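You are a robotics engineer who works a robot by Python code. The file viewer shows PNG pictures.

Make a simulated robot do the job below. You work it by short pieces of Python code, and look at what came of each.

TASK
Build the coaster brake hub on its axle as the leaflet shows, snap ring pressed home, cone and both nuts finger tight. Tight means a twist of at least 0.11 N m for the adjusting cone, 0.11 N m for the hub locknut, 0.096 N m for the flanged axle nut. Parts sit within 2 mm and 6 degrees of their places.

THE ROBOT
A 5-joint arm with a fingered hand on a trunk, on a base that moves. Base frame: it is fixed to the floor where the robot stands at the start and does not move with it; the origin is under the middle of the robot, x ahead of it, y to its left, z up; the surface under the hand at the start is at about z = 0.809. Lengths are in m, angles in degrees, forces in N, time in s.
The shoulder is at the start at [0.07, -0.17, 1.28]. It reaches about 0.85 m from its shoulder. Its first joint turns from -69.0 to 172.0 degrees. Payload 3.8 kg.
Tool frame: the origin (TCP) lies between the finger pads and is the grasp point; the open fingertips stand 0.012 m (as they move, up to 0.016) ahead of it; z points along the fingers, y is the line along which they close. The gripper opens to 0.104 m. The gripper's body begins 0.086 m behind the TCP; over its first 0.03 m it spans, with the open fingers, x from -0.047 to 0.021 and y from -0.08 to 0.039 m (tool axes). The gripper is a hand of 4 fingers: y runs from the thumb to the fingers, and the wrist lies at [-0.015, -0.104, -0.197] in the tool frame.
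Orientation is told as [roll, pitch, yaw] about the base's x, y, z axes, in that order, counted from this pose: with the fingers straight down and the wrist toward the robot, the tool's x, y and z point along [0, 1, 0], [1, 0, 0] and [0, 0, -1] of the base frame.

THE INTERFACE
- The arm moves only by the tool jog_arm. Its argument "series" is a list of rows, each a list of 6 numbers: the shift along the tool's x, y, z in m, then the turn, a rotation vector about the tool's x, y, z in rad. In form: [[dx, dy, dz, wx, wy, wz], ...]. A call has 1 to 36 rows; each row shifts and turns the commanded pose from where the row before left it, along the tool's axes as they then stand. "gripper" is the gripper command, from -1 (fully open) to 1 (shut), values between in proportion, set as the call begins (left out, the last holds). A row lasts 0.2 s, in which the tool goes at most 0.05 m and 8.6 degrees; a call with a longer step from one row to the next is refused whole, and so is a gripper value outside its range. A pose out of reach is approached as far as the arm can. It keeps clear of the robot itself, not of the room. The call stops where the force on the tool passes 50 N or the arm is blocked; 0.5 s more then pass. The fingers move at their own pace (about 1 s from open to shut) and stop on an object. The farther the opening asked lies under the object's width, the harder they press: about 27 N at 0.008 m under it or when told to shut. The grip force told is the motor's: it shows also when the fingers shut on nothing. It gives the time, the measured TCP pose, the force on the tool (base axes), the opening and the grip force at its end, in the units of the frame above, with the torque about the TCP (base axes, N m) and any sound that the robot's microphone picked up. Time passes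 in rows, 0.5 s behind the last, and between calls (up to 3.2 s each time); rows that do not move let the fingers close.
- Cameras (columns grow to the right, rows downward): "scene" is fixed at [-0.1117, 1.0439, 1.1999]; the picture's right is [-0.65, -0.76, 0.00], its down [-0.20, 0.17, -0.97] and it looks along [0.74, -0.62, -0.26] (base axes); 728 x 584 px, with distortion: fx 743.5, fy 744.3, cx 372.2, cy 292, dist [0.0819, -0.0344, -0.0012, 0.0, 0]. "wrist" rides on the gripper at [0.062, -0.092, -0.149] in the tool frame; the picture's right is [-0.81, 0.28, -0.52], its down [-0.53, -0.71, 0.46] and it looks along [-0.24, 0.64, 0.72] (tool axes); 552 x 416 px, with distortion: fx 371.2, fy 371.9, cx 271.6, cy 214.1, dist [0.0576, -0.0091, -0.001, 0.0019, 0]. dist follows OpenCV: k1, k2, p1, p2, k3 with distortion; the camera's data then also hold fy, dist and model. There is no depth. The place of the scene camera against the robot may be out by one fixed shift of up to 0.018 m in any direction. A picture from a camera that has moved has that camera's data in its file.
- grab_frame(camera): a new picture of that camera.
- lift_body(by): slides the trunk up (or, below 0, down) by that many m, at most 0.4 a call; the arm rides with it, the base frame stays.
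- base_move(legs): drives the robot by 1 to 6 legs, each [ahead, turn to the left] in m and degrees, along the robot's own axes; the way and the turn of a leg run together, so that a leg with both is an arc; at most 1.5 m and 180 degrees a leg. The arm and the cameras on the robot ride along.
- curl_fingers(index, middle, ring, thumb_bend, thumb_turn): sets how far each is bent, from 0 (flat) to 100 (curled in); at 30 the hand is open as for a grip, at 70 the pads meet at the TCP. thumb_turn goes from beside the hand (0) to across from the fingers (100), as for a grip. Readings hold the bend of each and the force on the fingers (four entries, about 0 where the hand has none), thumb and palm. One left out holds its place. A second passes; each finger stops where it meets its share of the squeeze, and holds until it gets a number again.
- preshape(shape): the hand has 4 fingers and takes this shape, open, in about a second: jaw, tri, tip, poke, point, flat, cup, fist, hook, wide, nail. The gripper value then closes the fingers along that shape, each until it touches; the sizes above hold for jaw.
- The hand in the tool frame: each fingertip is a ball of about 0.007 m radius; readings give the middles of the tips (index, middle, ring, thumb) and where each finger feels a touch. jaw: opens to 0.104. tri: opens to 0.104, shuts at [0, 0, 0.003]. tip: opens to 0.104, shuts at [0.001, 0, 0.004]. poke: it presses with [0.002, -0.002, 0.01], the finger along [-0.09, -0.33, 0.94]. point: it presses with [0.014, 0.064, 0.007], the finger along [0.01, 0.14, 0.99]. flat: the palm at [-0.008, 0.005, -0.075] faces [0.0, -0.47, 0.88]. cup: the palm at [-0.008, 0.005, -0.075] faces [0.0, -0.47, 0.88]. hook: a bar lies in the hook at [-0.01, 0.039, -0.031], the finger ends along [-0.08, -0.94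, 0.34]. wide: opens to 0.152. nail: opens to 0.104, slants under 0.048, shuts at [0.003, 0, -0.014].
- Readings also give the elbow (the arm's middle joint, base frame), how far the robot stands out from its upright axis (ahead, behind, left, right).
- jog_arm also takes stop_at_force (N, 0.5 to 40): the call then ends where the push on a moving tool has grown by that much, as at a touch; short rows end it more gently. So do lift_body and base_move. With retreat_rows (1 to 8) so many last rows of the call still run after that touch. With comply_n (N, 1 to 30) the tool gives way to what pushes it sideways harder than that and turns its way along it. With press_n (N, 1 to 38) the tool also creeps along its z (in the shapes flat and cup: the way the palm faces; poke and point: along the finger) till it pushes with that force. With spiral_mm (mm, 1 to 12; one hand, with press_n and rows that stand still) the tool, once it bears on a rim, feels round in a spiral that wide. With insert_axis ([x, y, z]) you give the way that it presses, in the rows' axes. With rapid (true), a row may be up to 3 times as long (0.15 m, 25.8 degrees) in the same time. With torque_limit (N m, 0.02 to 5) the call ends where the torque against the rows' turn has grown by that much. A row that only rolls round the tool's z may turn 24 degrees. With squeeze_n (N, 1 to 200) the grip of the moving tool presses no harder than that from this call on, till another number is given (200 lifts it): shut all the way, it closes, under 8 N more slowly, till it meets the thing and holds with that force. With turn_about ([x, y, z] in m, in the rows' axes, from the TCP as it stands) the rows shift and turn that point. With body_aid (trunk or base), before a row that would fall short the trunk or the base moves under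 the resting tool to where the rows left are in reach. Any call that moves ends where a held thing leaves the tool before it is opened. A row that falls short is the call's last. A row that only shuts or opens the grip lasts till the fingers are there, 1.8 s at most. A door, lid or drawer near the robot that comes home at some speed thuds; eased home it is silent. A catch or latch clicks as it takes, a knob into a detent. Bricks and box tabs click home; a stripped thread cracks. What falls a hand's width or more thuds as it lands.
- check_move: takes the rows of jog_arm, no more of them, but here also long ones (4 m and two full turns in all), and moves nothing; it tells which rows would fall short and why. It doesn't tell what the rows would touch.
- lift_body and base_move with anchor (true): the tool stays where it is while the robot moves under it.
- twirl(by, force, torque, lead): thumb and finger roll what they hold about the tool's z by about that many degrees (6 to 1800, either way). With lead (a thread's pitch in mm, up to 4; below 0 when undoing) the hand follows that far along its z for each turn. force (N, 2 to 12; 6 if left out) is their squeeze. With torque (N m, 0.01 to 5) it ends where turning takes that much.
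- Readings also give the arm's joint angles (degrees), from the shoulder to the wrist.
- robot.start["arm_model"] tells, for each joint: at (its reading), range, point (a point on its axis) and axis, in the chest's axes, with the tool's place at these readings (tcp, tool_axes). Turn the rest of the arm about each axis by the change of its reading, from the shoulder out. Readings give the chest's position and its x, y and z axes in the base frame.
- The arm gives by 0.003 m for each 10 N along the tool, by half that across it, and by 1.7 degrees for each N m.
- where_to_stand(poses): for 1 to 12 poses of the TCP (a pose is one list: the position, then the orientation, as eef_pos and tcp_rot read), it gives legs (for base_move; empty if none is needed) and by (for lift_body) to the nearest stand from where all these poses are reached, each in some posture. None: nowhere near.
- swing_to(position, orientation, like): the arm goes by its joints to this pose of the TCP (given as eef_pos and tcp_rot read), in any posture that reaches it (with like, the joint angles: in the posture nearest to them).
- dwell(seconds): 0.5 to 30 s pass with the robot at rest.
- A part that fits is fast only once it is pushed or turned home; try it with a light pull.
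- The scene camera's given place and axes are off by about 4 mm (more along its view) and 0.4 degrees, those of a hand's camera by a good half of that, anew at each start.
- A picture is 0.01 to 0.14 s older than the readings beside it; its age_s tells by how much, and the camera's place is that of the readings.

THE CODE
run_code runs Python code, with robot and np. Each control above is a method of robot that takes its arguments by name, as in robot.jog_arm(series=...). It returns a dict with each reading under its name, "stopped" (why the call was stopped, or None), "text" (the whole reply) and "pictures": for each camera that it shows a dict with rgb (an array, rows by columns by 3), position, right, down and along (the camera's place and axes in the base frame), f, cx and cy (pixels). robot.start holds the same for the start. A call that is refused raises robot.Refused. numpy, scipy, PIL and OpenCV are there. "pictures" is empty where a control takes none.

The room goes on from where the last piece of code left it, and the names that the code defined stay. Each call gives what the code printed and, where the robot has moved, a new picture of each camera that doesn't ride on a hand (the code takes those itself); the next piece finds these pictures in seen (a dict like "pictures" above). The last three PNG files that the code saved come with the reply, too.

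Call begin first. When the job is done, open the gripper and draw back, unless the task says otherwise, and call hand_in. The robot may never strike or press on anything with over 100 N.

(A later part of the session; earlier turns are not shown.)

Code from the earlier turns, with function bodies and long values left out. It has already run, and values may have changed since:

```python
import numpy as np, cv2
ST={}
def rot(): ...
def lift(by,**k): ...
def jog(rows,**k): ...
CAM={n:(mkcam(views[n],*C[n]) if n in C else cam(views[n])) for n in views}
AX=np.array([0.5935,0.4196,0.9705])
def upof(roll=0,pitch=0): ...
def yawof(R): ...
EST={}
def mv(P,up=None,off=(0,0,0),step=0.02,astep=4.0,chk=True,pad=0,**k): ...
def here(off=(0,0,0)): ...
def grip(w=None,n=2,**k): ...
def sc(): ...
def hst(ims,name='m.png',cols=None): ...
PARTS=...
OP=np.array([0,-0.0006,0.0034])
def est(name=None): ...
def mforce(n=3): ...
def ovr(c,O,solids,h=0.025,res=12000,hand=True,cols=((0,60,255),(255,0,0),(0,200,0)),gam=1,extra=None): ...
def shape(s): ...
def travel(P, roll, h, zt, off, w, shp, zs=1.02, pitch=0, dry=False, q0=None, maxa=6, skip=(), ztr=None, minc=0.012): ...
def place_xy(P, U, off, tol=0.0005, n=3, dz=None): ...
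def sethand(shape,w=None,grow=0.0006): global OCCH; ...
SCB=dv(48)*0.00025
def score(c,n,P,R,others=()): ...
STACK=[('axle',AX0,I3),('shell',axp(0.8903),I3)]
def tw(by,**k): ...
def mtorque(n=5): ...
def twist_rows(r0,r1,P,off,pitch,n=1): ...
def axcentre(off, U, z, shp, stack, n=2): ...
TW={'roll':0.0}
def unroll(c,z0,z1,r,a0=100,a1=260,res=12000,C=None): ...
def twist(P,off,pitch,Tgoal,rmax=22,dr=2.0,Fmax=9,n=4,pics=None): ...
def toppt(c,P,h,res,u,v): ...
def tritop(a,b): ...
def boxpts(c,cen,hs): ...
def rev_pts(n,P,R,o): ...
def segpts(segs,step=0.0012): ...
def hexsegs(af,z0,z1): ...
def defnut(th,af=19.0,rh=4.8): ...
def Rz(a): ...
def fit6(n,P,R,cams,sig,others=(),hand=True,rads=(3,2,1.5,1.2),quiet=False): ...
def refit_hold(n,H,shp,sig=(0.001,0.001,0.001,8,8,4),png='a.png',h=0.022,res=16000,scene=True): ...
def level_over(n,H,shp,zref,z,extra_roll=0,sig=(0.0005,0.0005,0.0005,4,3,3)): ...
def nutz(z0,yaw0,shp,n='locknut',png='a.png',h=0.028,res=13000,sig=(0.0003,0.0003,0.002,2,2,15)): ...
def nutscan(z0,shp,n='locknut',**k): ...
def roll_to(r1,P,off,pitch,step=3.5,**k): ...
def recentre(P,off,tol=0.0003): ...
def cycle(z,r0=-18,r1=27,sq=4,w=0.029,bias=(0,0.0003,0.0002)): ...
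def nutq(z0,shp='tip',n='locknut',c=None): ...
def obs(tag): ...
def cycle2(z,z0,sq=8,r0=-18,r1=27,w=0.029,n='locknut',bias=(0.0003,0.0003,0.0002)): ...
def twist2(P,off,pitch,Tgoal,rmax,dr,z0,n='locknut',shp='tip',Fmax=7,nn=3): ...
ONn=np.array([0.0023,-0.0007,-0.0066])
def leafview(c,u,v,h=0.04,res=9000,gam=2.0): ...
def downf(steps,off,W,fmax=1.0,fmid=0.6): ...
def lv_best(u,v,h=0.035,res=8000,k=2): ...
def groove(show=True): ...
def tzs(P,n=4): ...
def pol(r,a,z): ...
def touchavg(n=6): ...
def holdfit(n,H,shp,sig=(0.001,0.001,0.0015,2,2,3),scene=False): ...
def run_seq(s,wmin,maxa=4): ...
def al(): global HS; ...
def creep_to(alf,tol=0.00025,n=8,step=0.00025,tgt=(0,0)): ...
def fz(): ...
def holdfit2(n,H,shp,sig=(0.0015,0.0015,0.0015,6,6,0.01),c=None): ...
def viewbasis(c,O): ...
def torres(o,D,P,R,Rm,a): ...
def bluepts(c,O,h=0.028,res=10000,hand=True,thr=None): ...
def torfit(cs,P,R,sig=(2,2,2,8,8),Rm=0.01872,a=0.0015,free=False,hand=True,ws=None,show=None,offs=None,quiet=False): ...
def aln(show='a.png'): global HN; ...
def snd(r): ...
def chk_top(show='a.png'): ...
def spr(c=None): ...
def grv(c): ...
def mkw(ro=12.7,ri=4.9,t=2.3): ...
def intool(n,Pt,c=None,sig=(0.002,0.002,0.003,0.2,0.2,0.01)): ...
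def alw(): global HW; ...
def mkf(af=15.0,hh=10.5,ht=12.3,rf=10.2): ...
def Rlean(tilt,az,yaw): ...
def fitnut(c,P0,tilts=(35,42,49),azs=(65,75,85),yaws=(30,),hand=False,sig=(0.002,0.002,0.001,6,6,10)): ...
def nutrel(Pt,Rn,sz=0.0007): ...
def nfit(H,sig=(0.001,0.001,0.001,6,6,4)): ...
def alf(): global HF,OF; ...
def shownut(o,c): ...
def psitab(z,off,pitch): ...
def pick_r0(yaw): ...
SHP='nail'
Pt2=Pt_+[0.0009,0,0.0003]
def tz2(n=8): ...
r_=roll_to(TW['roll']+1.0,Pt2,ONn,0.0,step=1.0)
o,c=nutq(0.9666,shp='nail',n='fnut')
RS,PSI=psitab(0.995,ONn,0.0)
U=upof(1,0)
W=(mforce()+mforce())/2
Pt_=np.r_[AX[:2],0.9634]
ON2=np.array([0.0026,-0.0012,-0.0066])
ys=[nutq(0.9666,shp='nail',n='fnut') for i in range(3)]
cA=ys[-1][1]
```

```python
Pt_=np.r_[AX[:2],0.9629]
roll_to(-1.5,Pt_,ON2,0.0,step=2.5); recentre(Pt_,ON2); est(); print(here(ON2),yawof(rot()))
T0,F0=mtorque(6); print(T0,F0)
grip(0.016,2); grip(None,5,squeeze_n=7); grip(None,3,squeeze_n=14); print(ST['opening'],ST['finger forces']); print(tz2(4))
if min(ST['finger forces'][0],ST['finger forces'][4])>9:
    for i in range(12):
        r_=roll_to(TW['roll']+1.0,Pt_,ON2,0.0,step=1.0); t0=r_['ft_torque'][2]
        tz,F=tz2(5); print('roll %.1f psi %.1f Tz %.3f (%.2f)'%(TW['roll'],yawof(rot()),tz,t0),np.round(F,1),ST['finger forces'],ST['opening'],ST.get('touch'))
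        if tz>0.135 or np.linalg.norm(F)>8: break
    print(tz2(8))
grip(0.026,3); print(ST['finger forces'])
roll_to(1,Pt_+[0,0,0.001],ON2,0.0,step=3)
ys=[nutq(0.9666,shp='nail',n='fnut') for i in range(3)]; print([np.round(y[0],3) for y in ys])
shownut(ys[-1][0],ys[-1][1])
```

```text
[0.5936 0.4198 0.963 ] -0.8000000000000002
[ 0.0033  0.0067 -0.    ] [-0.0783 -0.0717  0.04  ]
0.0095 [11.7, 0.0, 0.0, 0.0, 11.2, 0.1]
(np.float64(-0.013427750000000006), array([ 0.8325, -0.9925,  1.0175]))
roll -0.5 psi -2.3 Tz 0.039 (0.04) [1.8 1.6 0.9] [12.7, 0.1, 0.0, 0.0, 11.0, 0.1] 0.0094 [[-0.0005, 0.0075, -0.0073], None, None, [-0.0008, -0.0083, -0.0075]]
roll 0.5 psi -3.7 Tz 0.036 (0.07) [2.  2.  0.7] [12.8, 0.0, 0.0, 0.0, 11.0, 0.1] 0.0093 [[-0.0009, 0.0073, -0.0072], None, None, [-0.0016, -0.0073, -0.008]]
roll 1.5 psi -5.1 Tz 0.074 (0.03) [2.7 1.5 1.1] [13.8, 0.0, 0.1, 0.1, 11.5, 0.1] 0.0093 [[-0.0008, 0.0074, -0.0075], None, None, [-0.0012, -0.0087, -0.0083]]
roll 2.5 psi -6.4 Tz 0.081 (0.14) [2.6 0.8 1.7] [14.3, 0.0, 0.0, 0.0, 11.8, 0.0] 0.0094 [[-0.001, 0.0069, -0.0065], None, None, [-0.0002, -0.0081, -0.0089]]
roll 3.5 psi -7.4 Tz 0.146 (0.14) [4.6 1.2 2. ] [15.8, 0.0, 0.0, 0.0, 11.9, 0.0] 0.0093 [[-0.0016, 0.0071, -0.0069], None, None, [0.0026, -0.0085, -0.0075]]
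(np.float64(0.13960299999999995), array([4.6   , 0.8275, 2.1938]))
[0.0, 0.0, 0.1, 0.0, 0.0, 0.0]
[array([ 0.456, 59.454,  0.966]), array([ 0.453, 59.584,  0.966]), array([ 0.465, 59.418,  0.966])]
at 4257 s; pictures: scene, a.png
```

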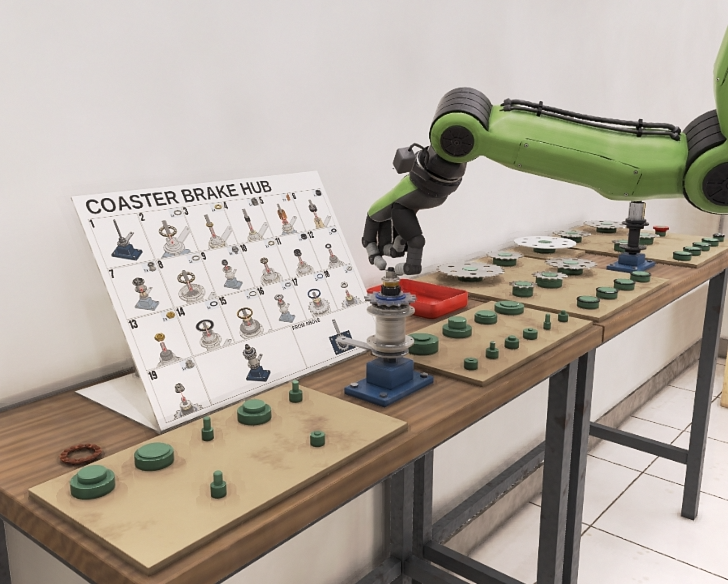

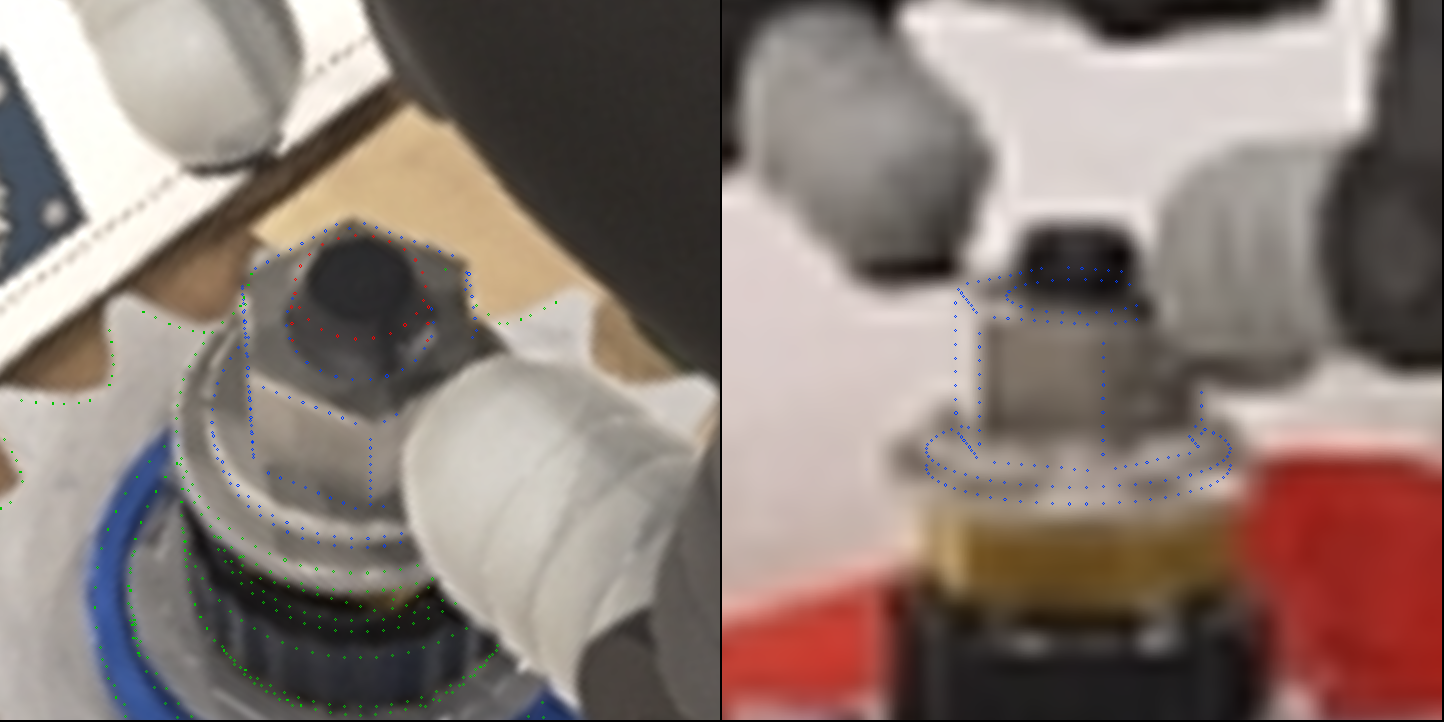

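```python
STACK.append(('fnut',np.r_[AX[:2],0.9666],Rz(-0.4)))
lift(0.02); lift(0.03); est(); print(here(ONn))
grip(0.047,3)
c=est(); s_=sc(); CAM['fin1']=c
def spr2(c):
    sethand(SHP); oth=[x for x in STACK if x[0]!='sprocket']; out=[]
    for y in (-6,-2,2,6):
        P2,R2=fit6('sprocket',np.r_[AX[:2],0.9295],Rz(y),[c],[0.0005,0.0005,0.002,1,1,4],oth,quiet=True); out.append((score(c,'sprocket',P2,R2,oth),P2,R2))
    out.sort(key=lambda o:-o[0]); s0,P2,R2=out[0]; print('sprocket %.2f'%s0,np.round(P2,4),'yaw %.1f'%np.degrees(np.arctan2(R2[1,0],R2[0,0])),'tilt',np.round(np.degrees(R2[:2,2]),1))
spr2(c)
O=np.r_[AX[:2],0.925]
hst([ovr(c,O+[0,0,0.015],[],0.045,9000),ovr(s_,O,[],0.06,7000)],'a.png')
hst([grv(c),ovr(s_,O+[0,0,0.02],[(n,P+SCB,R) for n,P,R in STACK],0.035,12000)],'b.png')
```

```text
[0.5941 0.4189 1.0126]
sprocket 0.72 [0.5937 0.4199 0.9309] yaw 0.4 tilt [ 0.  -0.2]
at 4260 s; pictures: scene, a.png, b.png
```

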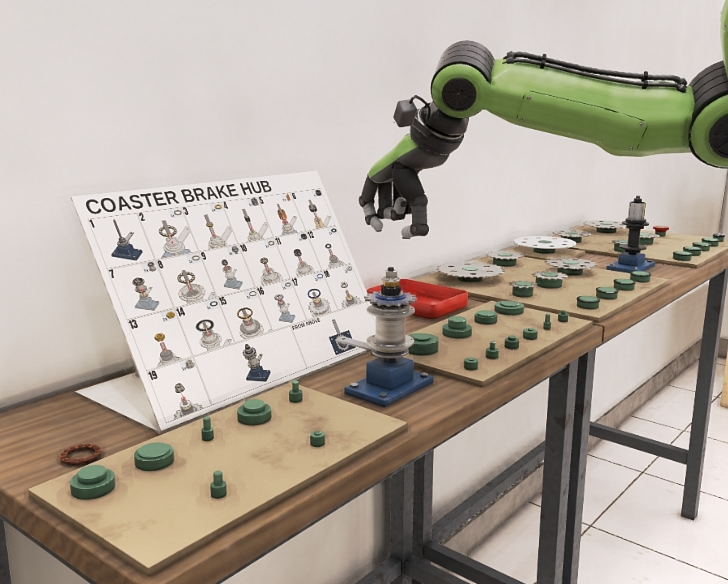

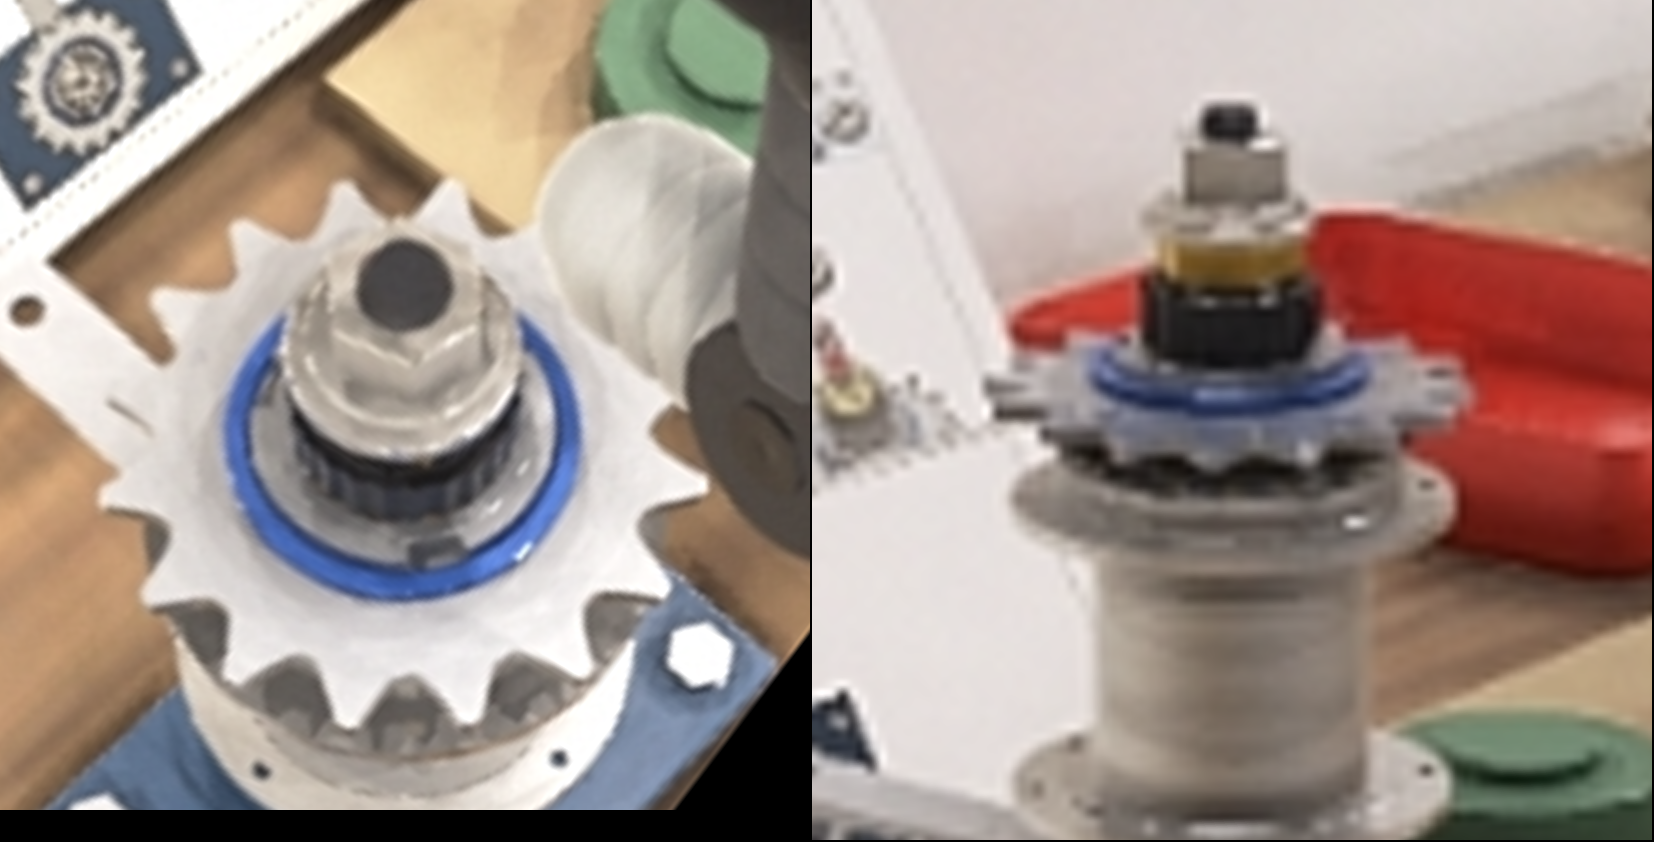

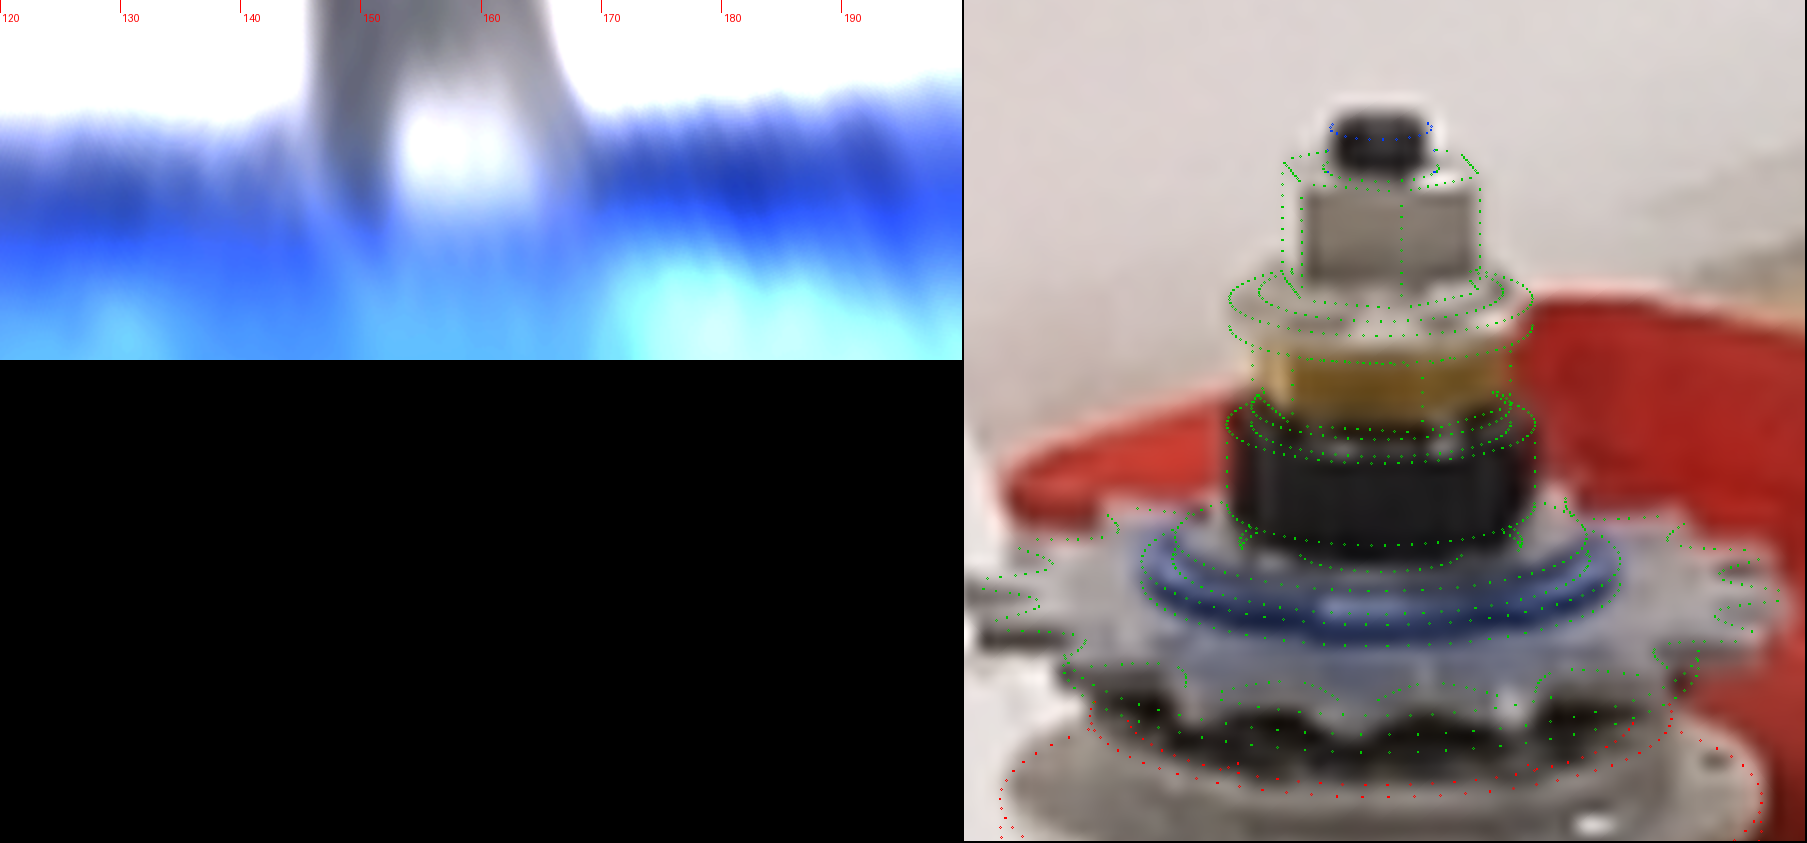

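```python
import inspect
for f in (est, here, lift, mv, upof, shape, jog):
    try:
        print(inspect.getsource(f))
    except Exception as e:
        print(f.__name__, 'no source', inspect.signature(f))
print(ONn, OP)
r = robot.dwell(seconds=0.5)
print(r['text'])
```

```text
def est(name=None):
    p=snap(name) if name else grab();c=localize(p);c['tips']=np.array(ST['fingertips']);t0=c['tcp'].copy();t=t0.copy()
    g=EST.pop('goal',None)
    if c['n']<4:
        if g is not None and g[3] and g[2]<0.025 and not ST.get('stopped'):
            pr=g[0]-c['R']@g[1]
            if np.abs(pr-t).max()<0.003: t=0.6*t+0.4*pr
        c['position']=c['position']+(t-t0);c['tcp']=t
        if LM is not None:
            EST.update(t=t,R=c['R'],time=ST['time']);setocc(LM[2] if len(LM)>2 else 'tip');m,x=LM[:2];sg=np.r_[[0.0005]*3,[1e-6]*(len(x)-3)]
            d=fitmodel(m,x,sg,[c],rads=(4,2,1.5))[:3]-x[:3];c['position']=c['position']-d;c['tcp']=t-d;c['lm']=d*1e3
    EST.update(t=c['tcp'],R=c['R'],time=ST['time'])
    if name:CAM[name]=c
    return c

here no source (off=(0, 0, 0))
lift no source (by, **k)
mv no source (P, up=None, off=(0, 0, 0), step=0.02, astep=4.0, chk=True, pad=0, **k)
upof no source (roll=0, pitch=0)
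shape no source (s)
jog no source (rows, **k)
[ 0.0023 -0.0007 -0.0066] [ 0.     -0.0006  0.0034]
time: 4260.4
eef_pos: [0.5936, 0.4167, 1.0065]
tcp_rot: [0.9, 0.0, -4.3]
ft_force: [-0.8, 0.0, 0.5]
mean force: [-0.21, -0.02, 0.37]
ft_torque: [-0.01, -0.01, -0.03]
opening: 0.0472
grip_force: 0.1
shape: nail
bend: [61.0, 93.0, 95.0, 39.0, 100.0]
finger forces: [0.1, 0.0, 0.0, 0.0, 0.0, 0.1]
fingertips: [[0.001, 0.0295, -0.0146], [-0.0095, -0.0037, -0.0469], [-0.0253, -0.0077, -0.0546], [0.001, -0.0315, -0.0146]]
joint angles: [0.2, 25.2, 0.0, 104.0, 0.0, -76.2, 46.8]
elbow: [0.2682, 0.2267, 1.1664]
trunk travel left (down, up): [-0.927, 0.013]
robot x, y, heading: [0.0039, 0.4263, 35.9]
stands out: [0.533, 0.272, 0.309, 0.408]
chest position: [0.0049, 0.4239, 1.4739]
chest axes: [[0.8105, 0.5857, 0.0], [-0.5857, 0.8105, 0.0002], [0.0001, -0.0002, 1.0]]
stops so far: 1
at 4260 s; pictures: scene
```

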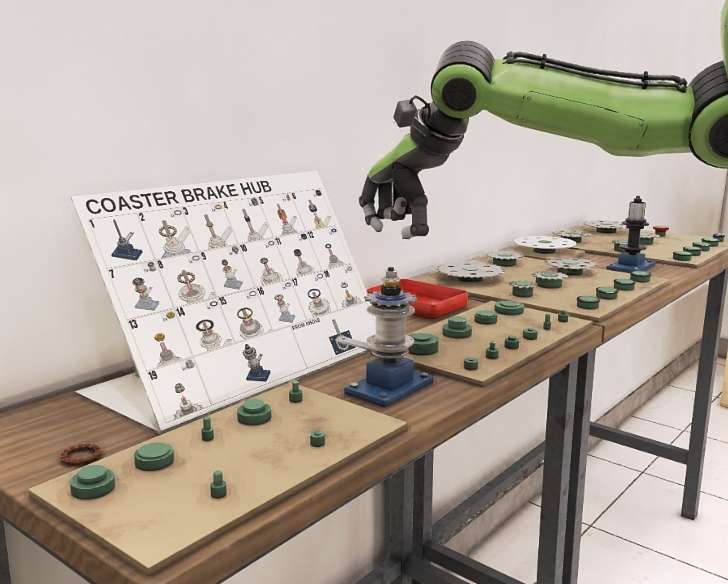

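```python
rows=[[0,0,-0.0125,0,0,0]]*4+[[0,-0.02,0,0,0,0]]*5
c=robot.check_move(series=rows)
print(c['text'])
```

```text
would fall short: row 3, 6, 7, 8, 9 (row 3: the arm can't take that pose from this posture; short by 0.013 m and 1.0 degrees; no clear posture reaches the last pose from here; with body_aid the robot looks for a place from which the rows are in reach)
fingertips at the last pose, as now bent (base frame): [[0.525, 0.423, 1.07], [0.49, 0.415, 1.103], [0.486, 0.399, 1.111], [0.464, 0.427, 1.071]]
at 4260 s; pictures: scene
```

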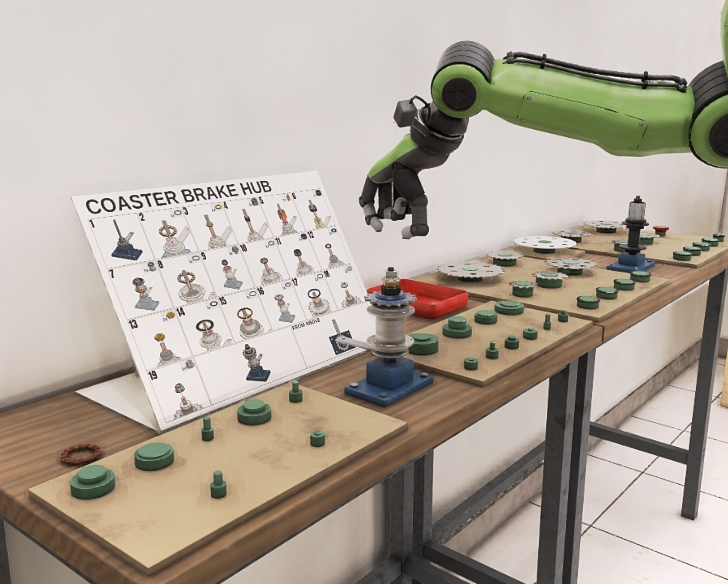

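```python
from scipy.spatial.transform import Rotation as Rot
est()
R0=EST['R'].copy(); t0=EST['t'].copy()
print(R0,t0)
def path(dp,ang,n):
    rows=[];R=R0.copy();t=t0.copy()
    for i in range(1,n+1):
        s=i/n
        Rn=R0@Rot.from_rotvec([np.radians(ang)*s,0,0]).as_matrix()
        tn=t0+np.array([dp[0]*s*s,dp[1]*s*s,dp[2]*min(1,1.5*s)])
        rows.append(list(R.T@(tn-t))+list(Rot.from_matrix(R.T@Rn).as_rotvec()))
        R,t=Rn,tn
    return rows
for dp,ang in [((-0.10,0,0.07),-25),((-0.10,0,0.07),25),((-0.10,0,0.08),-35),((-0.12,-0.03,0.06),-30)]:
    rows=path(dp,ang,12)
    print(dp,ang,robot.check_move(series=rows)['text'])
```

```text
[[ 0.0751  0.9972  0.0001]
 [ 0.997  -0.0751  0.0167]
 [ 0.0167 -0.0012 -0.9999]] [0.5941 0.4171 1.0061]
(-0.1, 0, 0.07) -25 would fall short: row 2, 3, 5, 6, 7, 8, 9, 10, 11, 12 (row 2: the arm can't take that pose from this posture; short by 0.008 m and 3.0 degrees; no clear posture reaches the last pose from here; with body_aid the robot looks for a place from which the rows are in reach)
fingertips at the last pose, as now bent (base frame): [[0.516, 0.417, 1.102], [0.47, 0.41, 1.117], [0.463, 0.394, 1.123], [0.46, 0.421, 1.076]]
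(-0.1, 0, 0.07) 25 would fall short: row 1, 2, 3, 4, 5, 6, 8, 10 (row 1: the arm can't take that pose from this posture; short by 0.006 m and 2.0 degrees; no clear posture reaches the last pose from here; it does with the tool turned by [-10.0, -10.0, 4.0] degrees about the base axes; with body_aid the robot looks for a place from which the rows are in reach)
fingertips at the last pose, as now bent (base frame): [[0.527, 0.416, 1.076], [0.51, 0.407, 1.121], [0.509, 0.391, 1.129], [0.472, 0.42, 1.102]]
(-0.1, 0, 0.08) -35 would fall short: row 1, 2, 3, 4, 5, 6, 7, 8, 9, 10, 11, 12 (row 1: the arm can't take that pose from this posture; short by 0.006 m and 2.0 degrees; no clear posture reaches the last pose from here; with body_aid the robot looks for a place from which the rows are in reach)
fingertips at the last pose, as now bent (base frame): [[0.511, 0.417, 1.115], [0.463, 0.41, 1.122], [0.455, 0.395, 1.127], [0.461, 0.421, 1.08]]
(-0.12, -0.03, 0.06) -30 would fall short: row 1, 2, 3, 4, 5, 6, 7, 8, 9, 10, 11, 12 (row 1: the arm can't take that pose from this posture; short by 0.005 m and 2.0 degrees; no clear posture reaches the last pose from here; it does with the tool turned by [2.0, 30.0, 0.0] degrees about the base axes; with body_aid the robot looks for a place from which the rows are in reach)
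fingertips at the last pose, as now bent (base frame): [[0.493, 0.387, 1.093], [0.447, 0.38, 1.105], [0.439, 0.364, 1.11], [0.441, 0.391, 1.063]]
at 4260 s; pictures: scene
```

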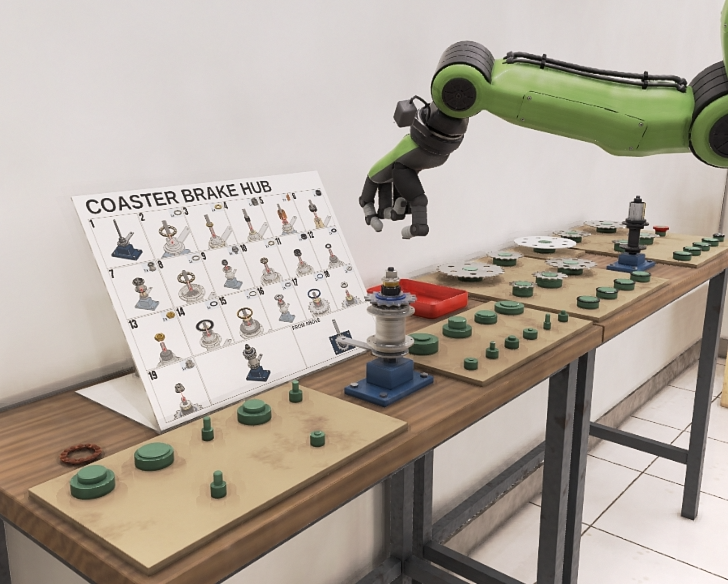

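```python
est()
p=here(ONn); print(p)
r=mv(np.r_[p[0],p[1],1.055], upof(0,0), ONn, step=0.015, pad=1)
est(); print(here(ONn), ST.get('stopped'))
r=mv(np.r_[0.49,0.39,1.06], upof(0,0), ONn, step=0.02, pad=1)
est(); print(here(ONn), ST.get('stopped'))
print(ST['text'])
```

```text
[0.5924 0.4174 1.0125]
[0.5918 0.4195 1.0569] None
[0.4902 0.3839 1.0572] None
time: 4263.9
eef_pos: [0.4927, 0.3829, 1.0507]
tcp_rot: [0.2, -0.3, -3.2]
ft_force: [-0.5, 0.0, -0.3]
ft_torque: [0.0, -0.01, 0.02]
opening: 0.0472
grip_force: 0.0
shape: nail
bend: [61.0, 93.0, 95.0, 39.0, 100.0]
finger forces: [0.0, 0.0, 0.1, 0.1, 0.1, 0.0]
fingertips: [[0.001, 0.0295, -0.0146], [-0.0095, -0.0037, -0.0469], [-0.0253, -0.0077, -0.0546], [0.001, -0.0315, -0.0146]]
joint angles: [-16.9, 31.4, 0.0, 129.7, 0.0, -86.7, 55.5]
elbow: [0.2167, 0.1568, 1.1884]
joints allow a turn about the tool's z of: [0.0, 0.0]
trunk travel left (down, up): [-0.927, 0.013]
robot x, y, heading: [0.0039, 0.4263, 35.9]
stands out: [0.431, 0.272, 0.309, 0.419]
chest position: [0.0043, 0.4242, 1.4719]
chest axes: [[0.8105, 0.5857, 0.0002], [-0.5857, 0.8105, 0.0002], [0.0, -0.0003, 1.0]]
stops so far: 1
at 4264 s; pictures: scene
```

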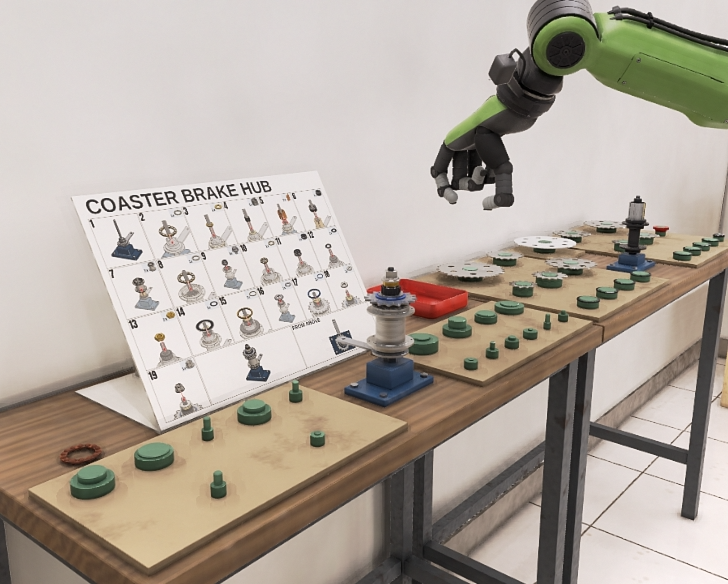

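```python
shape('jaw')
jog([[0]*6]*5, gripper=-1)
est()
p=here(OP); print(p)
r=mv(np.r_[0.45,0.36,1.06], upof(0,0), OP, step=0.02, pad=1)
r=robot.dwell(seconds=3)
print(r['text'])
from PIL import Image
w=robot.grab_frame(camera='wrist')['pictures']['wrist']['rgb']
s=robot.grab_frame(camera='scene')['pictures']['scene']['rgb']
Image.fromarray(np.asarray(w).astype(np.uint8)).resize((1104,832),Image.LANCZOS).save('final_wrist.png')
Image.fromarray(np.asarray(s).astype(np.uint8)).crop((220,240,460,420)).resize((1200,900),Image.LANCZOS).save('final_scene.png')
```

```text
[0.4903 0.3819 1.0473]
time: 4270.4
eef_pos: [0.454, 0.3587, 1.065]
tcp_rot: [0.2, -0.3, -3.8]
ft_force: [-1.0, 0.2, 0.5]
mean force: [-0.09, -0.02, -0.08]
ft_torque: [0.0, 0.01, 0.03]
opening: 0.1017
grip_force: 0.1
shape: jaw
bend: [30.0, 30.0, 30.0, 32.0, 97.0]
finger forces: [0.1, 0.1, 0.0, 0.1, 0.1, 0.1]
fingertips: [[0.0057, 0.0593, 0.0032], [-0.0102, 0.0589, 0.004], [-0.0273, 0.0595, 0.0003], [-0.0001, -0.0589, 0.0018]]
joint angles: [-26.2, 37.4, 0.0, 137.8, 0.0, -87.4, 63.9]
elbow: [0.2052, 0.1071, 1.2192]
trunk travel left (down, up): [-0.927, 0.013]
robot x, y, heading: [0.0039, 0.4263, 35.9]
stands out: [0.386, 0.272, 0.309, 0.452]
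chest position: [0.0045, 0.4244, 1.4719]
chest axes: [[0.8105, 0.5857, 0.0], [-0.5857, 0.8105, 0.0002], [0.0001, -0.0002, 1.0]]
stops so far: 1
at 4270 s; pictures: scene, final_wrist.png, final_scene.png
```

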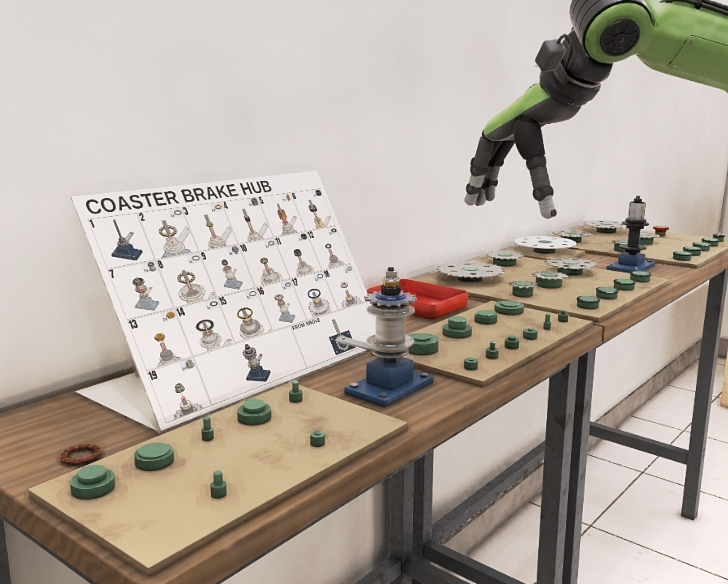

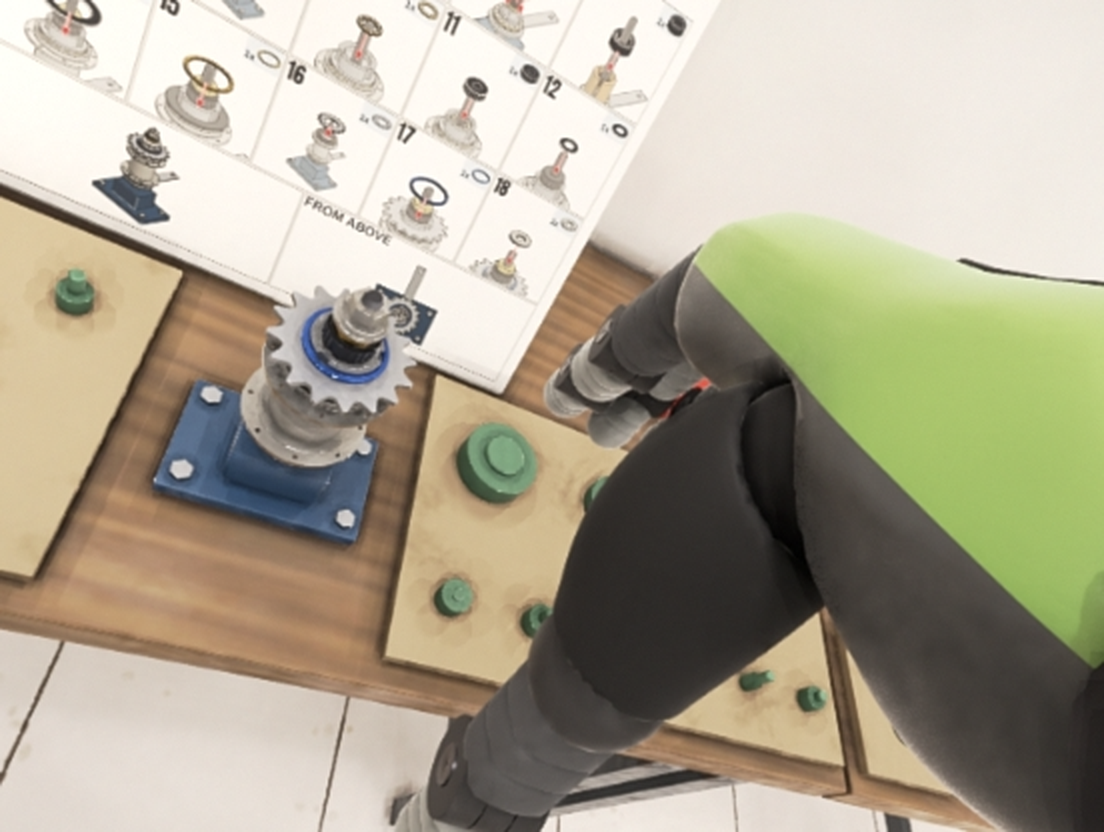

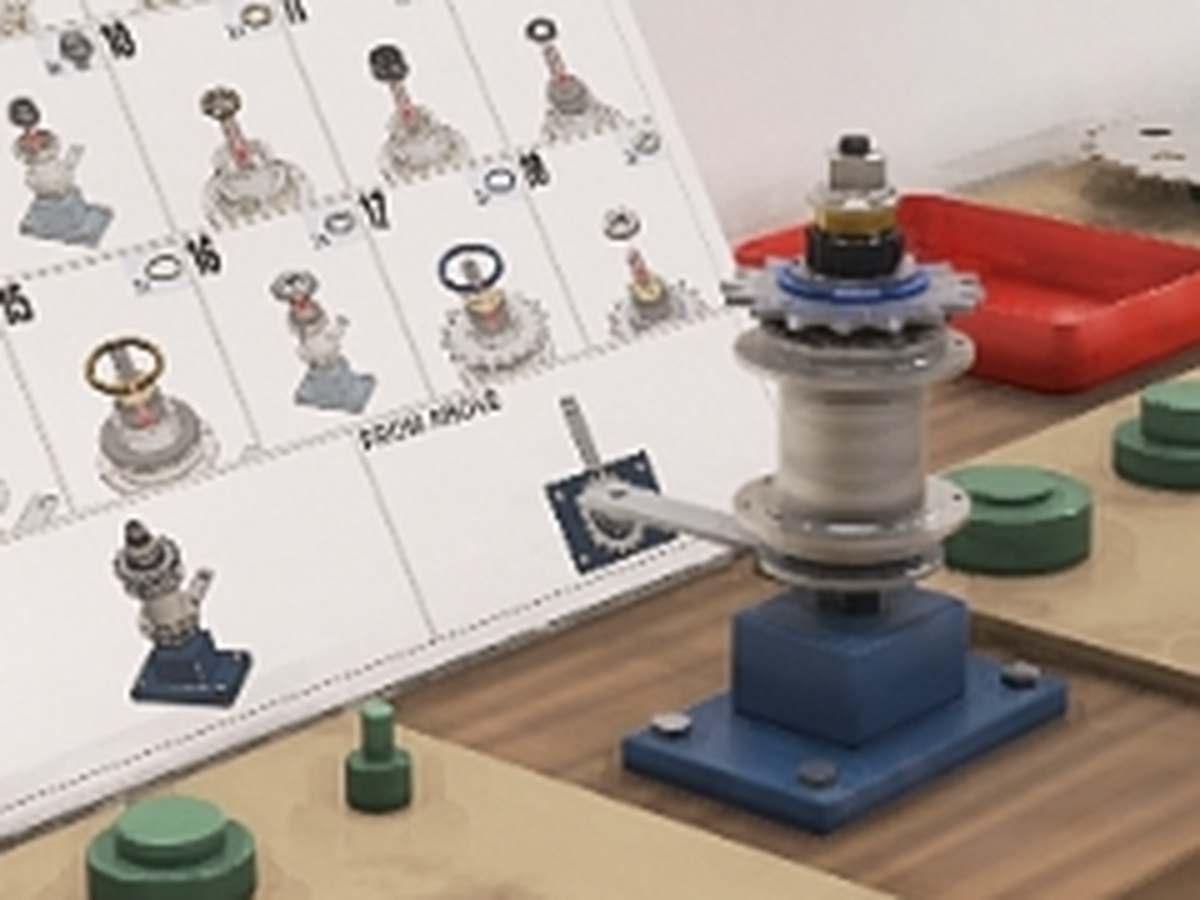

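Request:
hand_in()

```text
Handed in.
```

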